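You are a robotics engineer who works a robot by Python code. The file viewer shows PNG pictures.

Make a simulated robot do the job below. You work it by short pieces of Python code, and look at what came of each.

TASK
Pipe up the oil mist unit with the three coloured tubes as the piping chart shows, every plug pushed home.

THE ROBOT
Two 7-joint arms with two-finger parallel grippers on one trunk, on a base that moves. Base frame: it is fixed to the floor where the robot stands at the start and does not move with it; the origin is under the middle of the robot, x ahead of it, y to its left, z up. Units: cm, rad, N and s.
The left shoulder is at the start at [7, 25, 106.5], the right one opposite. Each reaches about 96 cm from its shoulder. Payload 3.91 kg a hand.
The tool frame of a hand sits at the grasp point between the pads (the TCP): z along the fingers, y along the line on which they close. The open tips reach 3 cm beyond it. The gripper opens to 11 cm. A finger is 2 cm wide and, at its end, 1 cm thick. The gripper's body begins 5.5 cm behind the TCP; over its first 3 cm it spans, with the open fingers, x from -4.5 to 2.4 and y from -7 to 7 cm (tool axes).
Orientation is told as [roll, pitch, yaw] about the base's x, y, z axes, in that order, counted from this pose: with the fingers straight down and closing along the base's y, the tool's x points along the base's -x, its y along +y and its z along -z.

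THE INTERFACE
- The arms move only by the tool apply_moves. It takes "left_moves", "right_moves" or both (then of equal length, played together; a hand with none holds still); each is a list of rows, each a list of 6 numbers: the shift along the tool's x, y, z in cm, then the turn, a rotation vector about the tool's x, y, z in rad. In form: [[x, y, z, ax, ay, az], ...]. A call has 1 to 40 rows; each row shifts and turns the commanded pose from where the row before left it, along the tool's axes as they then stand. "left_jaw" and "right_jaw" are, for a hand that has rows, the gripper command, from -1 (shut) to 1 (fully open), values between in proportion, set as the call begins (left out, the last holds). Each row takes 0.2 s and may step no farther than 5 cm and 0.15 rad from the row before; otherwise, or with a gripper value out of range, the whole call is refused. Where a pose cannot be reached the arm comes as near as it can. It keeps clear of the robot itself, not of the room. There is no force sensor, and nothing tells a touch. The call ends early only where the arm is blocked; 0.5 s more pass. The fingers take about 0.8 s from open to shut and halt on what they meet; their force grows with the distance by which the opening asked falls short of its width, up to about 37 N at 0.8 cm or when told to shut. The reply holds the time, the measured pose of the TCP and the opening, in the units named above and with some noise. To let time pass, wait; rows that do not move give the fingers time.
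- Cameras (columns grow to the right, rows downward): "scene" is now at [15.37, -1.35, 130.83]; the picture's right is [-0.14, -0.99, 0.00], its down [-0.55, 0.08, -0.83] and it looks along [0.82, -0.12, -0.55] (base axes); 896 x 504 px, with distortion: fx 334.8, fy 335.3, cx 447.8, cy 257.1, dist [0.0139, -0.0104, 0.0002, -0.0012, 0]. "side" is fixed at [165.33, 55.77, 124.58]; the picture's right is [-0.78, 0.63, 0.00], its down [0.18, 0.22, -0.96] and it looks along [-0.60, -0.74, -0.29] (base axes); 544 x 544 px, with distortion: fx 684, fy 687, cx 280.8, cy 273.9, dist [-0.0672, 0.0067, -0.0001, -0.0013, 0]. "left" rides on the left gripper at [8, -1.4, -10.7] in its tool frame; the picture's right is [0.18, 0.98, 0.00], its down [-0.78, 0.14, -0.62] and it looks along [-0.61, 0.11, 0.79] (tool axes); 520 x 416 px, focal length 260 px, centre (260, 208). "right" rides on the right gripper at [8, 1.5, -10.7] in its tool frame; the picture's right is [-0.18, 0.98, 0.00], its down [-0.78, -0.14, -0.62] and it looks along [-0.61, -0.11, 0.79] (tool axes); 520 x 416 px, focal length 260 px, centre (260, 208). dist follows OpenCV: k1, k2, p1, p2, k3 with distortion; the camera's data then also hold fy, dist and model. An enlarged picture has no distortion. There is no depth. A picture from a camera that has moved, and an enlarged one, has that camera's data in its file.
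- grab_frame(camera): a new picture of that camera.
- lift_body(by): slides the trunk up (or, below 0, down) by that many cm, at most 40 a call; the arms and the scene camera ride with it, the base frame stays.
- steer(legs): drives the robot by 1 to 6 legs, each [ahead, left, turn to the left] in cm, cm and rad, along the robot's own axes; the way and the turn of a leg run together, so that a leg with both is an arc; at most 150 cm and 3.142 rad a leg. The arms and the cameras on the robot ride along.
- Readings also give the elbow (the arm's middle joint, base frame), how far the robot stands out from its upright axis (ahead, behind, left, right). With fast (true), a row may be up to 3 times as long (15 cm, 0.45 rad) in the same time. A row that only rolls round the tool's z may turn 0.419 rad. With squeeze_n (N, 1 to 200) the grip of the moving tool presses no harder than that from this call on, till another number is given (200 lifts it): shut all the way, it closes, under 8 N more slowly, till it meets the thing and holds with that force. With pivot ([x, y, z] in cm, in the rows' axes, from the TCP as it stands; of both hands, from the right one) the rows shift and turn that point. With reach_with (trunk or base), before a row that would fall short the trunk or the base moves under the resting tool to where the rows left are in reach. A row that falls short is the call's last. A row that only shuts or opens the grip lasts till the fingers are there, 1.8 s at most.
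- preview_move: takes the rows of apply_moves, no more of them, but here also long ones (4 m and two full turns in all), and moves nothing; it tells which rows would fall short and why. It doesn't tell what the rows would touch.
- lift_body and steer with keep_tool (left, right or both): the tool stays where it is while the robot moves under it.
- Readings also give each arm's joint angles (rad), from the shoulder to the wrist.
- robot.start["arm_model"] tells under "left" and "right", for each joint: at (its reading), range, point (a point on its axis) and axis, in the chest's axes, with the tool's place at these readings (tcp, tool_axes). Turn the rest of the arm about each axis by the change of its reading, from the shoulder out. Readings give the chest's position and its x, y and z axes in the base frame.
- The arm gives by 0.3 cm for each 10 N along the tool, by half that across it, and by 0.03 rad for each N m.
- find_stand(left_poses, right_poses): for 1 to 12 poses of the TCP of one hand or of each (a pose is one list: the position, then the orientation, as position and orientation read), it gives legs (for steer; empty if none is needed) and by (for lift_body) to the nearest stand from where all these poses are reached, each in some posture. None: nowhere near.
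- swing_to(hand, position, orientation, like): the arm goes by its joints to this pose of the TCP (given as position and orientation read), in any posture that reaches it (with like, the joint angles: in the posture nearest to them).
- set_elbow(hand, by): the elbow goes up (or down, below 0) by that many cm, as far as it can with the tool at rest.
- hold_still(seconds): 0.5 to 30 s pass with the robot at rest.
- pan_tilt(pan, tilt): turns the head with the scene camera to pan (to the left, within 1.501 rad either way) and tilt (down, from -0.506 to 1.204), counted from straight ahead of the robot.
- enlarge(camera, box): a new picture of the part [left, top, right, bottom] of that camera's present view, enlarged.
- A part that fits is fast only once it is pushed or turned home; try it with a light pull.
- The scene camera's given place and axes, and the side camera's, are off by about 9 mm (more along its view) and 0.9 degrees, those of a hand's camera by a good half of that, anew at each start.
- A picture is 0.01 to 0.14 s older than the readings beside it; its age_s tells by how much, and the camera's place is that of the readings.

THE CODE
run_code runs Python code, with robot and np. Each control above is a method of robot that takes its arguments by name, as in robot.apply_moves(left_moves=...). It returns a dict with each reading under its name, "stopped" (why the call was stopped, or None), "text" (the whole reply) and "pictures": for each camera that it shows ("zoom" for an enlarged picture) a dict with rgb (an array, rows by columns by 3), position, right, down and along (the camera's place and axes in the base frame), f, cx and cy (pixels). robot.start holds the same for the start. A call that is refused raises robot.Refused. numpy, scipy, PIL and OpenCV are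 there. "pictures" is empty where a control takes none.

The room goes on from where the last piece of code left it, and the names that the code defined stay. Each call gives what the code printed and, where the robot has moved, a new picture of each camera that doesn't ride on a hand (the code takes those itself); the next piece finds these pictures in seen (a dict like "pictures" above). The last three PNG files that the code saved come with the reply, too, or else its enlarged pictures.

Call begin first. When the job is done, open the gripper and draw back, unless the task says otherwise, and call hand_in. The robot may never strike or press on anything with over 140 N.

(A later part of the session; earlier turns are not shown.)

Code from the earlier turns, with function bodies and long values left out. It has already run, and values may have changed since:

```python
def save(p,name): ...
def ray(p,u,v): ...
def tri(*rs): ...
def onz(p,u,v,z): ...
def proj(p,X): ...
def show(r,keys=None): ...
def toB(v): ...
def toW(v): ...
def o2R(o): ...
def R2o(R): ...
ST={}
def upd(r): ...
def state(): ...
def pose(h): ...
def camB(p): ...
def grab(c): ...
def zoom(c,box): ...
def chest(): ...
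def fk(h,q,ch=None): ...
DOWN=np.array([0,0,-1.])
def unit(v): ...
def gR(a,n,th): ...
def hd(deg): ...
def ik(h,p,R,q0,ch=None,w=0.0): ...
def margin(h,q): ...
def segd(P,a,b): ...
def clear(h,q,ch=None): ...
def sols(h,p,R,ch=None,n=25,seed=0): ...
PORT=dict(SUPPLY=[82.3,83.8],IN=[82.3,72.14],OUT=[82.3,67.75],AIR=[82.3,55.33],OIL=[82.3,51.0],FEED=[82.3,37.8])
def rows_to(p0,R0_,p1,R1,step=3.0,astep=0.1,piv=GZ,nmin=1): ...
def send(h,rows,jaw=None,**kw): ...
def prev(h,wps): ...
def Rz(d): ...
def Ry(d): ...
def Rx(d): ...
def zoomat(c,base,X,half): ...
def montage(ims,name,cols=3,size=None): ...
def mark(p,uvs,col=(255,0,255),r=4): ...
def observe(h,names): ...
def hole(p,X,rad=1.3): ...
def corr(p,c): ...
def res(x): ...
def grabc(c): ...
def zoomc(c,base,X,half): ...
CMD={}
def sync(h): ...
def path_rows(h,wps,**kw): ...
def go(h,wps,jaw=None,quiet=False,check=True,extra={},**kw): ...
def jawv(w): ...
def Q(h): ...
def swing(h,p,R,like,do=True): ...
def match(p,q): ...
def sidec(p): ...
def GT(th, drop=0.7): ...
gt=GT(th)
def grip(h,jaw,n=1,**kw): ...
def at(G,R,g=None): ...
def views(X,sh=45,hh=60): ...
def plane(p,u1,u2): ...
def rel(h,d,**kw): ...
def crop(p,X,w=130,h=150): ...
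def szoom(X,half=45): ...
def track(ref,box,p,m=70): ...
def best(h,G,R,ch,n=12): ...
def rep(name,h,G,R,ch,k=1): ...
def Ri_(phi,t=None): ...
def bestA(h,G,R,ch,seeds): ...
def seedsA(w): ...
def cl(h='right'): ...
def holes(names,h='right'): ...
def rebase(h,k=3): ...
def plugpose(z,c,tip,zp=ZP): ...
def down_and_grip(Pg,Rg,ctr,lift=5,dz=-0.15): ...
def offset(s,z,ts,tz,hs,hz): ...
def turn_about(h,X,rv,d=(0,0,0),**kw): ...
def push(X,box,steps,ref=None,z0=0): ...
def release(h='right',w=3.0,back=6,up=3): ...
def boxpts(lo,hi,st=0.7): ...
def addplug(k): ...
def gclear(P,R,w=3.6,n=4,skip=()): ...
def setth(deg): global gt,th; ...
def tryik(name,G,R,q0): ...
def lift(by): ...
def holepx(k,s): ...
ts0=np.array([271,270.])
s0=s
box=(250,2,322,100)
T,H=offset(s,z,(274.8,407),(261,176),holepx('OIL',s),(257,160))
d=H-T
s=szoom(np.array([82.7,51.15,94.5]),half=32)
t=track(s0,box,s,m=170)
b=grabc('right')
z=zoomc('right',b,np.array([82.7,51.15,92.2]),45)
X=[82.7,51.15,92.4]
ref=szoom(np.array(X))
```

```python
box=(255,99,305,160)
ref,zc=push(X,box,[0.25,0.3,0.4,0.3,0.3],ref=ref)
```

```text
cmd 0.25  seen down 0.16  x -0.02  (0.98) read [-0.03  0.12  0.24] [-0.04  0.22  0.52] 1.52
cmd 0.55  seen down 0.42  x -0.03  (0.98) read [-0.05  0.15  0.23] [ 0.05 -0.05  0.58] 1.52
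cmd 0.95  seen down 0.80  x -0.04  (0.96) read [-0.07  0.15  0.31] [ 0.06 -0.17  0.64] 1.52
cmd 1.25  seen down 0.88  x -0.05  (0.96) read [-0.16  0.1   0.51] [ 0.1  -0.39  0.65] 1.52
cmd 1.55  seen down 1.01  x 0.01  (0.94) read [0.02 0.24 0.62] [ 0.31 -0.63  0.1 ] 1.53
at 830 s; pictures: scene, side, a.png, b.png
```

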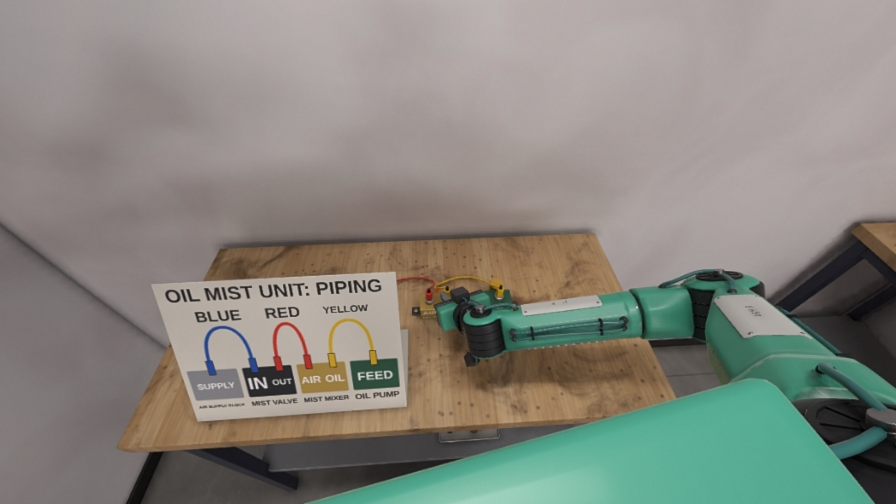

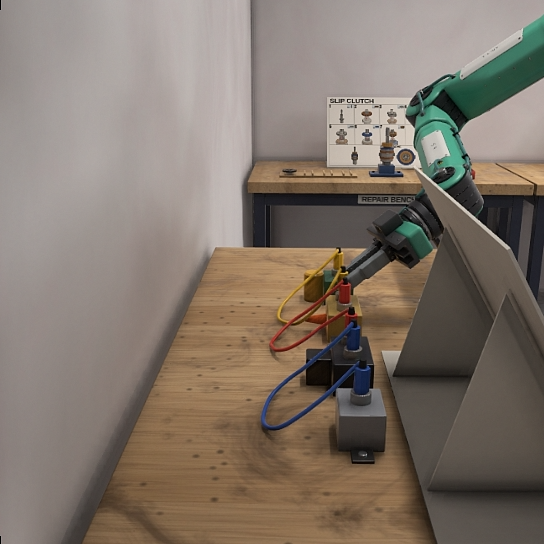

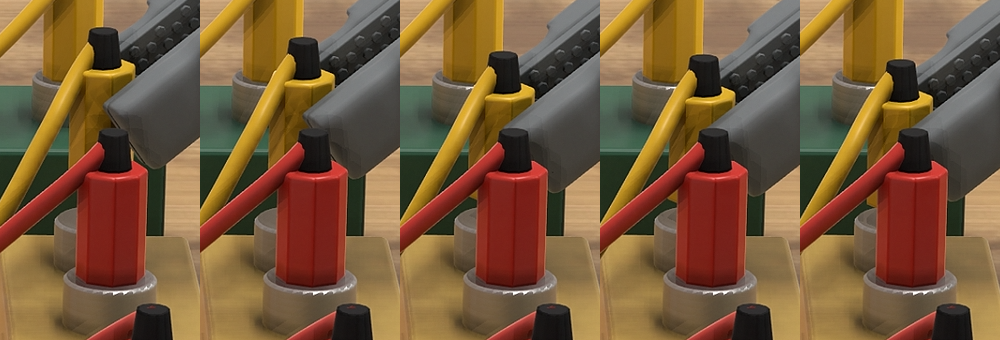

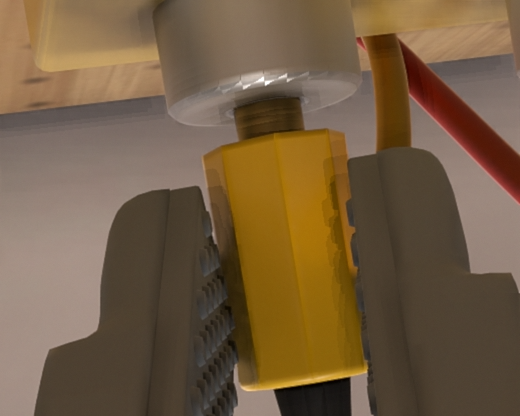

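```python
ref,zc=push(X,box,[0.25,0.2,0.2],ref=ref,z0=zc)
```

```text
cmd 1.80  seen down 1.06  x 0.05  (0.95) read [-0.11  0.17  0.85] [ 0.42 -0.89  0.03] 1.52
cmd 2.00  seen down 1.43  x 0.06  (0.88) read [0.06 0.22 0.7 ] [ 0.35 -0.43  0.18] 1.52
cmd 2.20  seen down 1.47  x 0.05  (0.88) read [0.04 0.21 0.85] [ 0.47 -0.82  0.13] 1.52
at 832 s; pictures: scene, side, a.png, b.png
```

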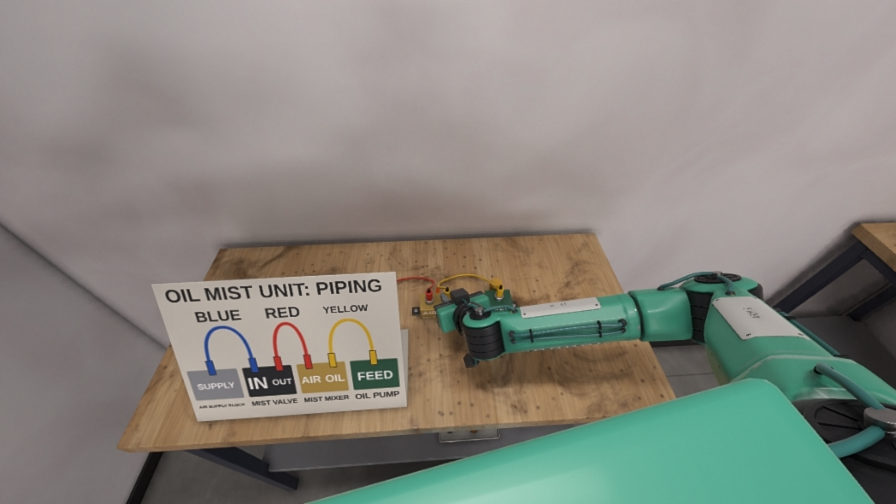

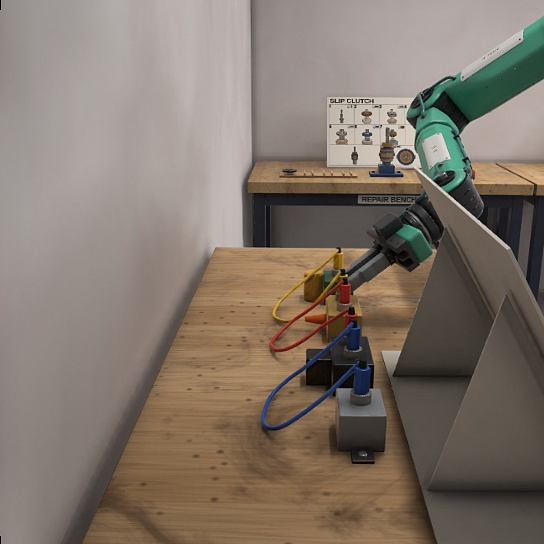

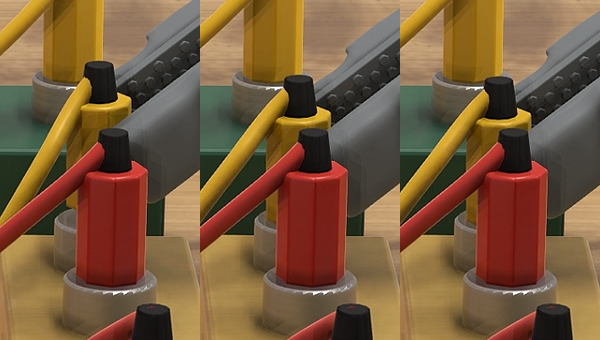

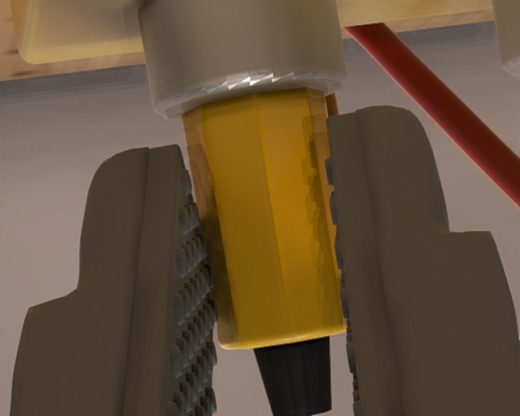

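```python
ref,zc=push(X,box,[-0.7,-0.3,-0.1,0.4],ref=ref,z0=zc)
```

```text
cmd 1.50  seen down 1.47  x 0.06  (0.89) read [0.07 0.2  0.19] [ 0.26 -0.04  0.23] 1.52
cmd 1.20  seen down 1.46  x 0.06  (0.89) read [ 0.08  0.21 -0.08] [0.08 0.5  0.11] 1.52
cmd 1.10  seen down 1.46  x 0.05  (0.88) read [ 0.08  0.21 -0.17] [0.03 0.55 0.24] 1.52
cmd 1.50  seen down 1.46  x 0.02  (0.89) read [0.04 0.21 0.21] [ 0.19 -0.06  0.02] 1.52
at 835 s; pictures: scene, side, a.png, b.png
```

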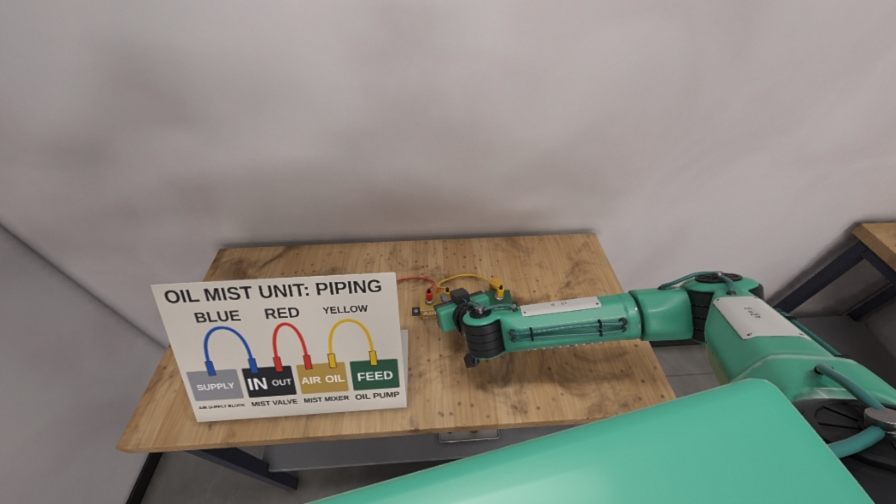

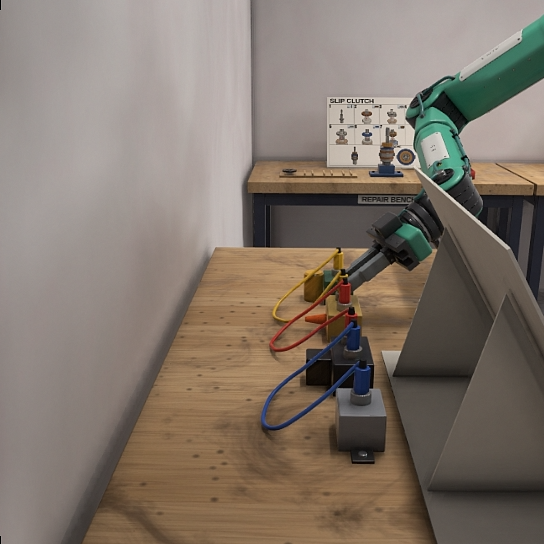

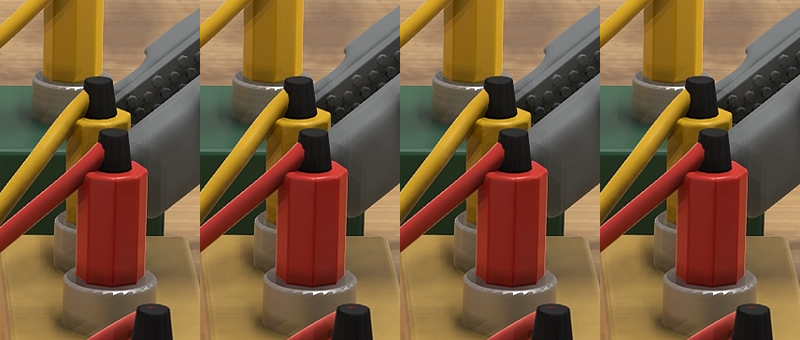

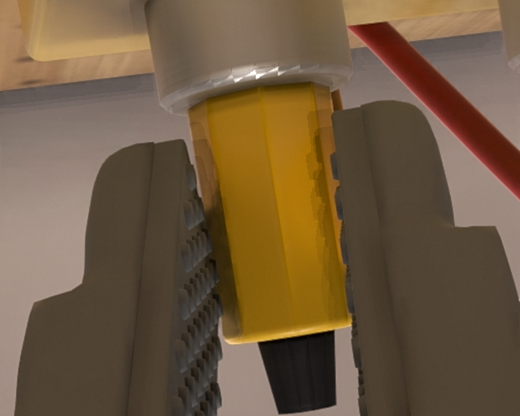

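```python
grip('right',jawv(2.8),n=2)
p,R=CMD['right']
q=np.array(ST['right_joint angles'])
W=[p-5*R[:,2], p-5*R[:,2]+[0,-4,3], p-5*R[:,2]+[0,-12,9]]
for P in W: q=tryik('',P+R@gt,R,q)
go('right',[(W[0],R)],step=1.0); cl(); addplug('OIL')
b=grabc('right'); save(b,'a.png')
go('right',[(P,R) for P in W[1:]],step=1.5); cl()
zs=zoom('scene',[390,250,540,335]); save(zs,'c.png')
```

```text
width 2.81 None [-0.13  0.23  0.02]
 [ 0.8   0.78 -1.59  2.11 -0.18 -1.23  1.56] e 0.00 marg 0.41 [ 5.93 41.03 15.28] elb [ 60.74   7.97 116.19] [(4.2, 'plugAIR', 'f1'), (4.5, 'mixer', 'f2')]
 [ 0.83  0.91 -1.58  2.21 -0.14 -1.19  1.54] e 0.00 marg 0.31 [ 9.59 41.03 18.28] elb [ 59.36   4.06 119.35] [(5.2, 'plugFEED', 'f2'), (6.6, 'plugFEED', 'F2')]
 [ 0.9   1.19 -1.55  2.36 -0.03 -1.06  1.5 ] e 0.00 marg 0.16 [17.65 41.03 24.28] elb [ 54.49  -2.98 126.68] [(9.0, 'plugFEED', 'f2'), (9.3, 'plugFEED', 'f1')]
right at [76.3  48.93 97.33] err [0.02 0.   0.13] rot [ 0.08  0.38 -0.05] w 2.81 q [ 0.8   0.79 -1.59  2.12 -0.18 -1.23  1.56] elb [ 60.82   7.73 116.44]
   clear chart/wall/table [ 5.94 41.32 15.61] margin 0.39
right at [ 76.49  36.88 106.06] err [ 0.2  -0.06 -0.14] rot [0.14 0.52 0.09] w 2.81 q [ 0.9   1.2  -1.53  2.37 -0.02 -1.06  1.49] elb [ 54.31  -3.13 126.43]
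   clear chart/wall/table [17.94 41.17 24.55] margin 0.15
at 840 s; pictures: scene, side, a.png, c.png
```

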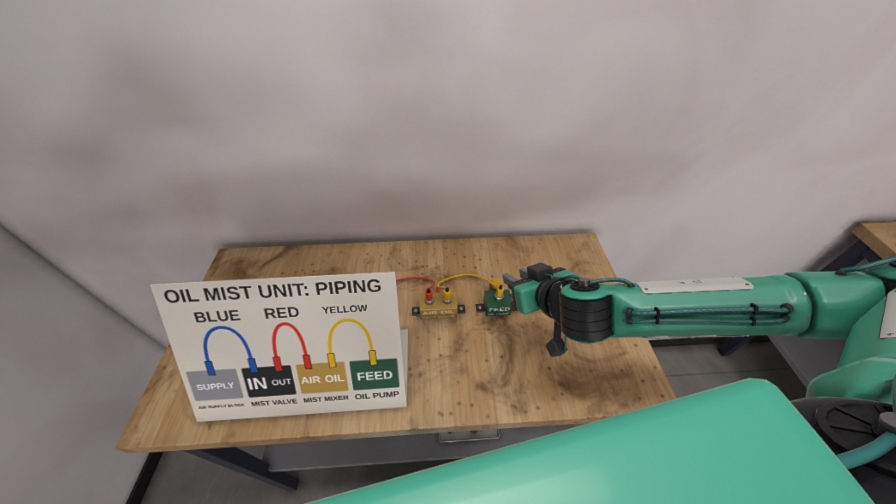

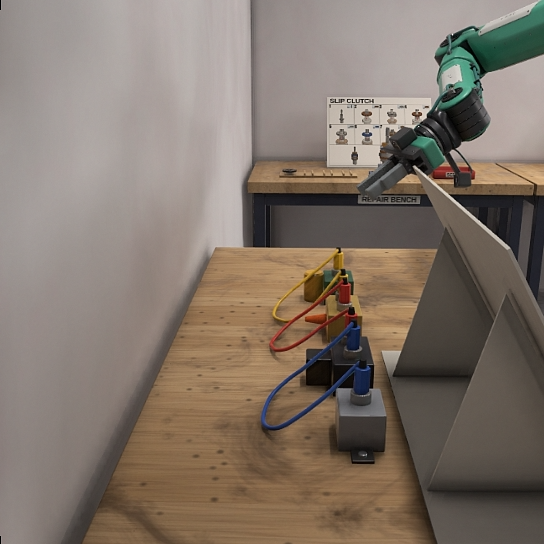

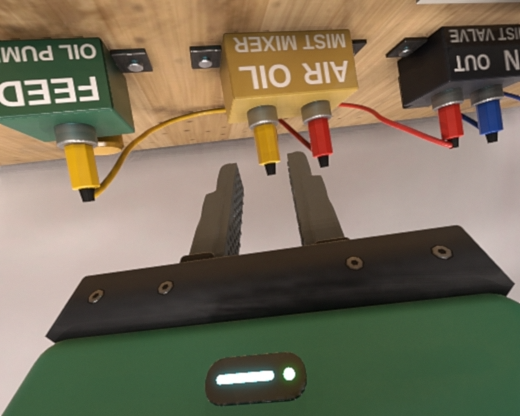

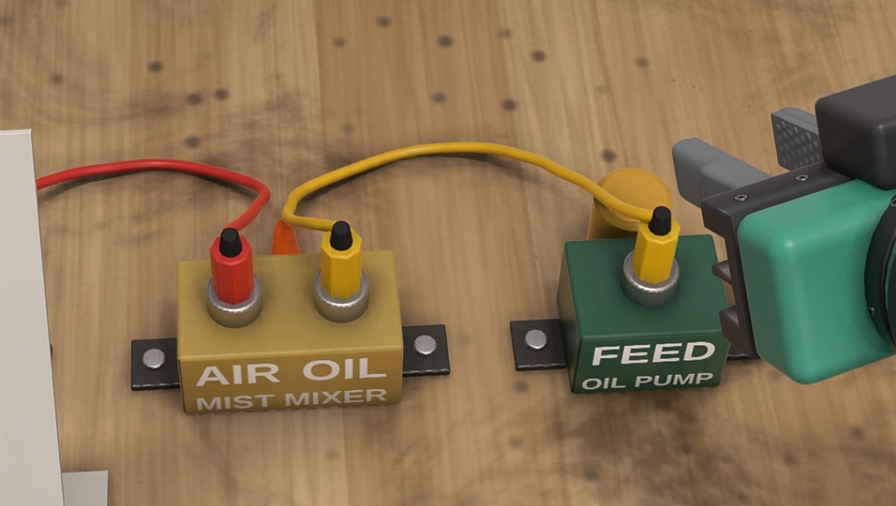

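```python
p,R=CMD['right']
Rn=gR(DOWN,hd(25),np.radians(25))
q=np.array(ST['right_joint angles']); q=tryik('park',[76,28,112],Rn,q)
go('right',[at([76,28,112],Rn)],jaw=1,step=1.5,astep=0.08); cl()
robot.hold_still(seconds=5)
ims=[]
for k in ['SUPPLY','IN','OUT','AIR','OIL','FEED']:
    Xk=np.r_[PORT[k][:2],93.0]; s=szoom(Xk,half=30); ims.append(crop(s,Xk,w=110,h=200))
montage(ims,'a.png',cols=6)
zs=zoom('scene',[395,255,535,335]); save(zs,'b.png')
s2=szoom(np.array([86,66,90.]),half=115); save(s2,'c.png')
print(ST['left_width'],ST['right_width'])
```

```text
park [ 1.29  1.46 -1.46  2.35  1.15 -1.13  0.71] e 0.00 marg 0.17 [27.45 35.1  38.58] elb [ 48.13  -7.4  135.35] [(18.9, 'plugFEED', 'f1'), (20.2, 'plugFEED', 'f2')]
right at [ 74.88  27.61 114.21] err [0.18 0.22 0.04] rot [0.37 0.19 0.08] w 10.98 q [ 1.24  1.47 -1.41  2.35  1.15 -1.13  0.71] elb [ 47.94  -7.55 135.17]
   clear chart/wall/table [27.52 35.3  38.67] margin 0.16
11.02 10.98
at 847 s; pictures: scene, side, a.png, b.png, c.png
```

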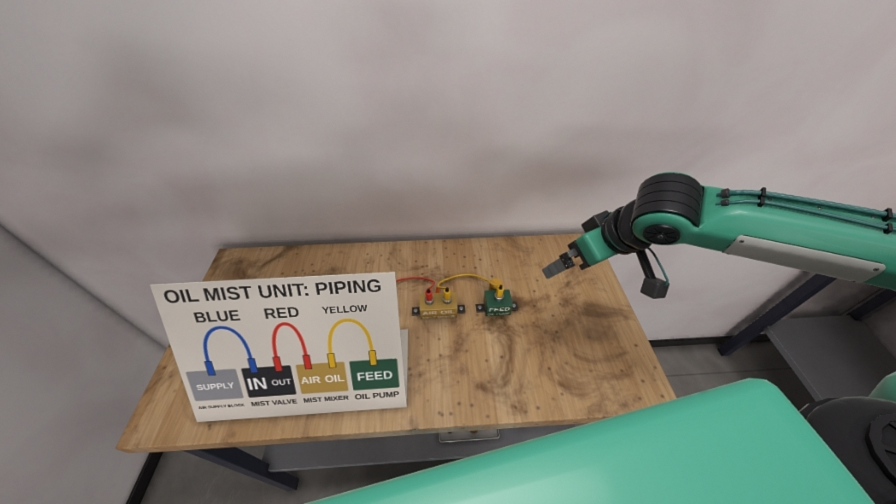

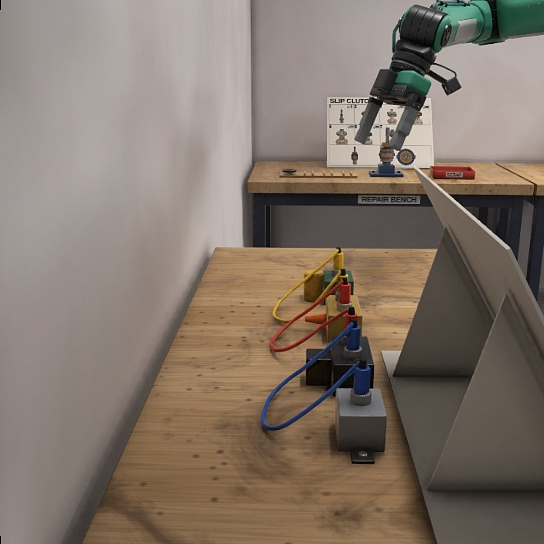

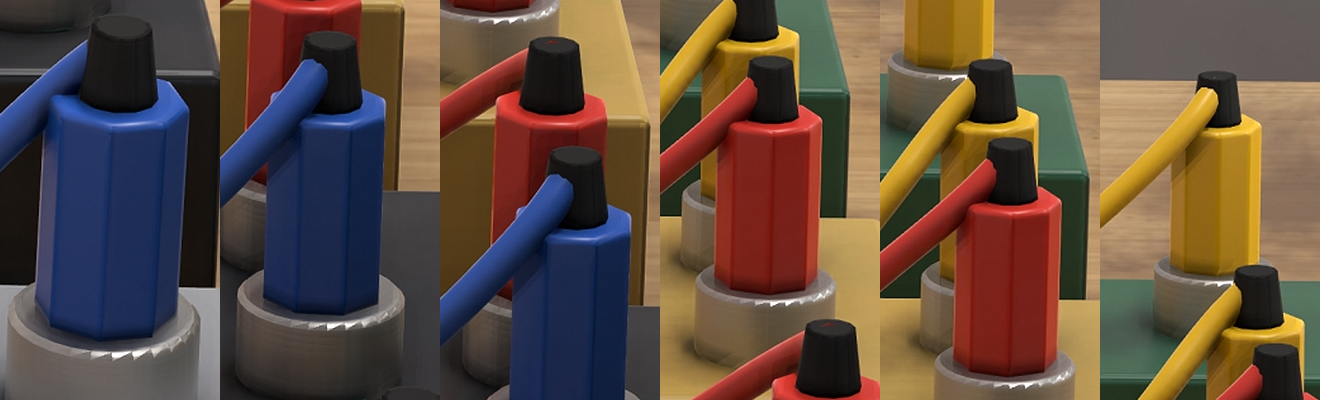

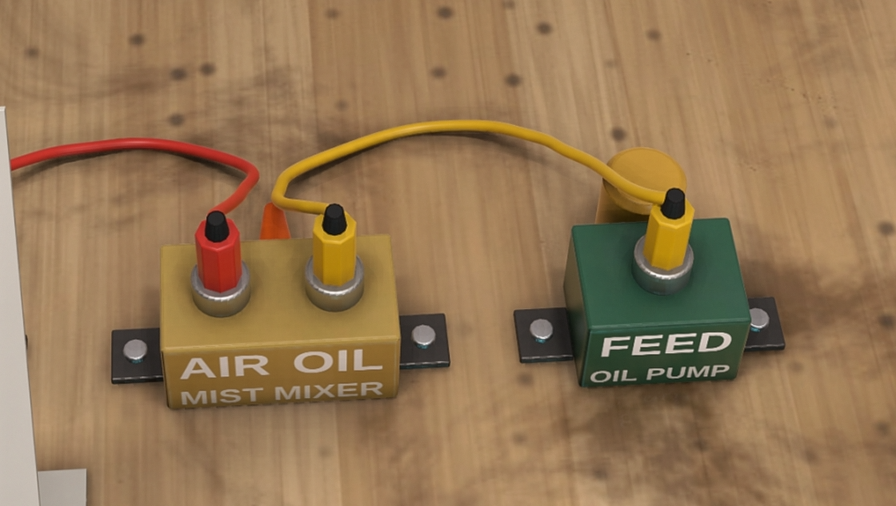

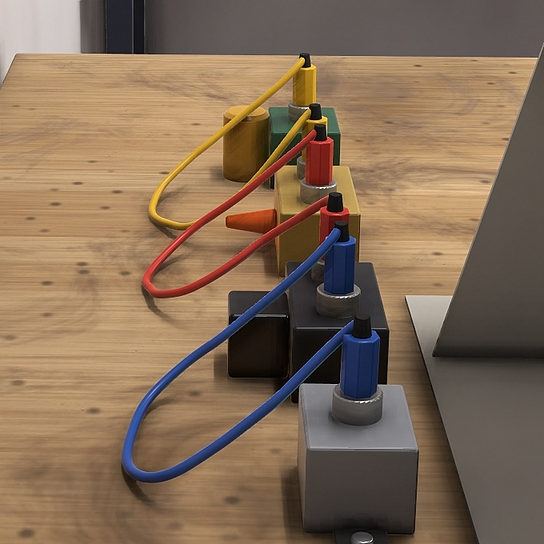

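Request:
hand_in()

```text
Handed in.
```

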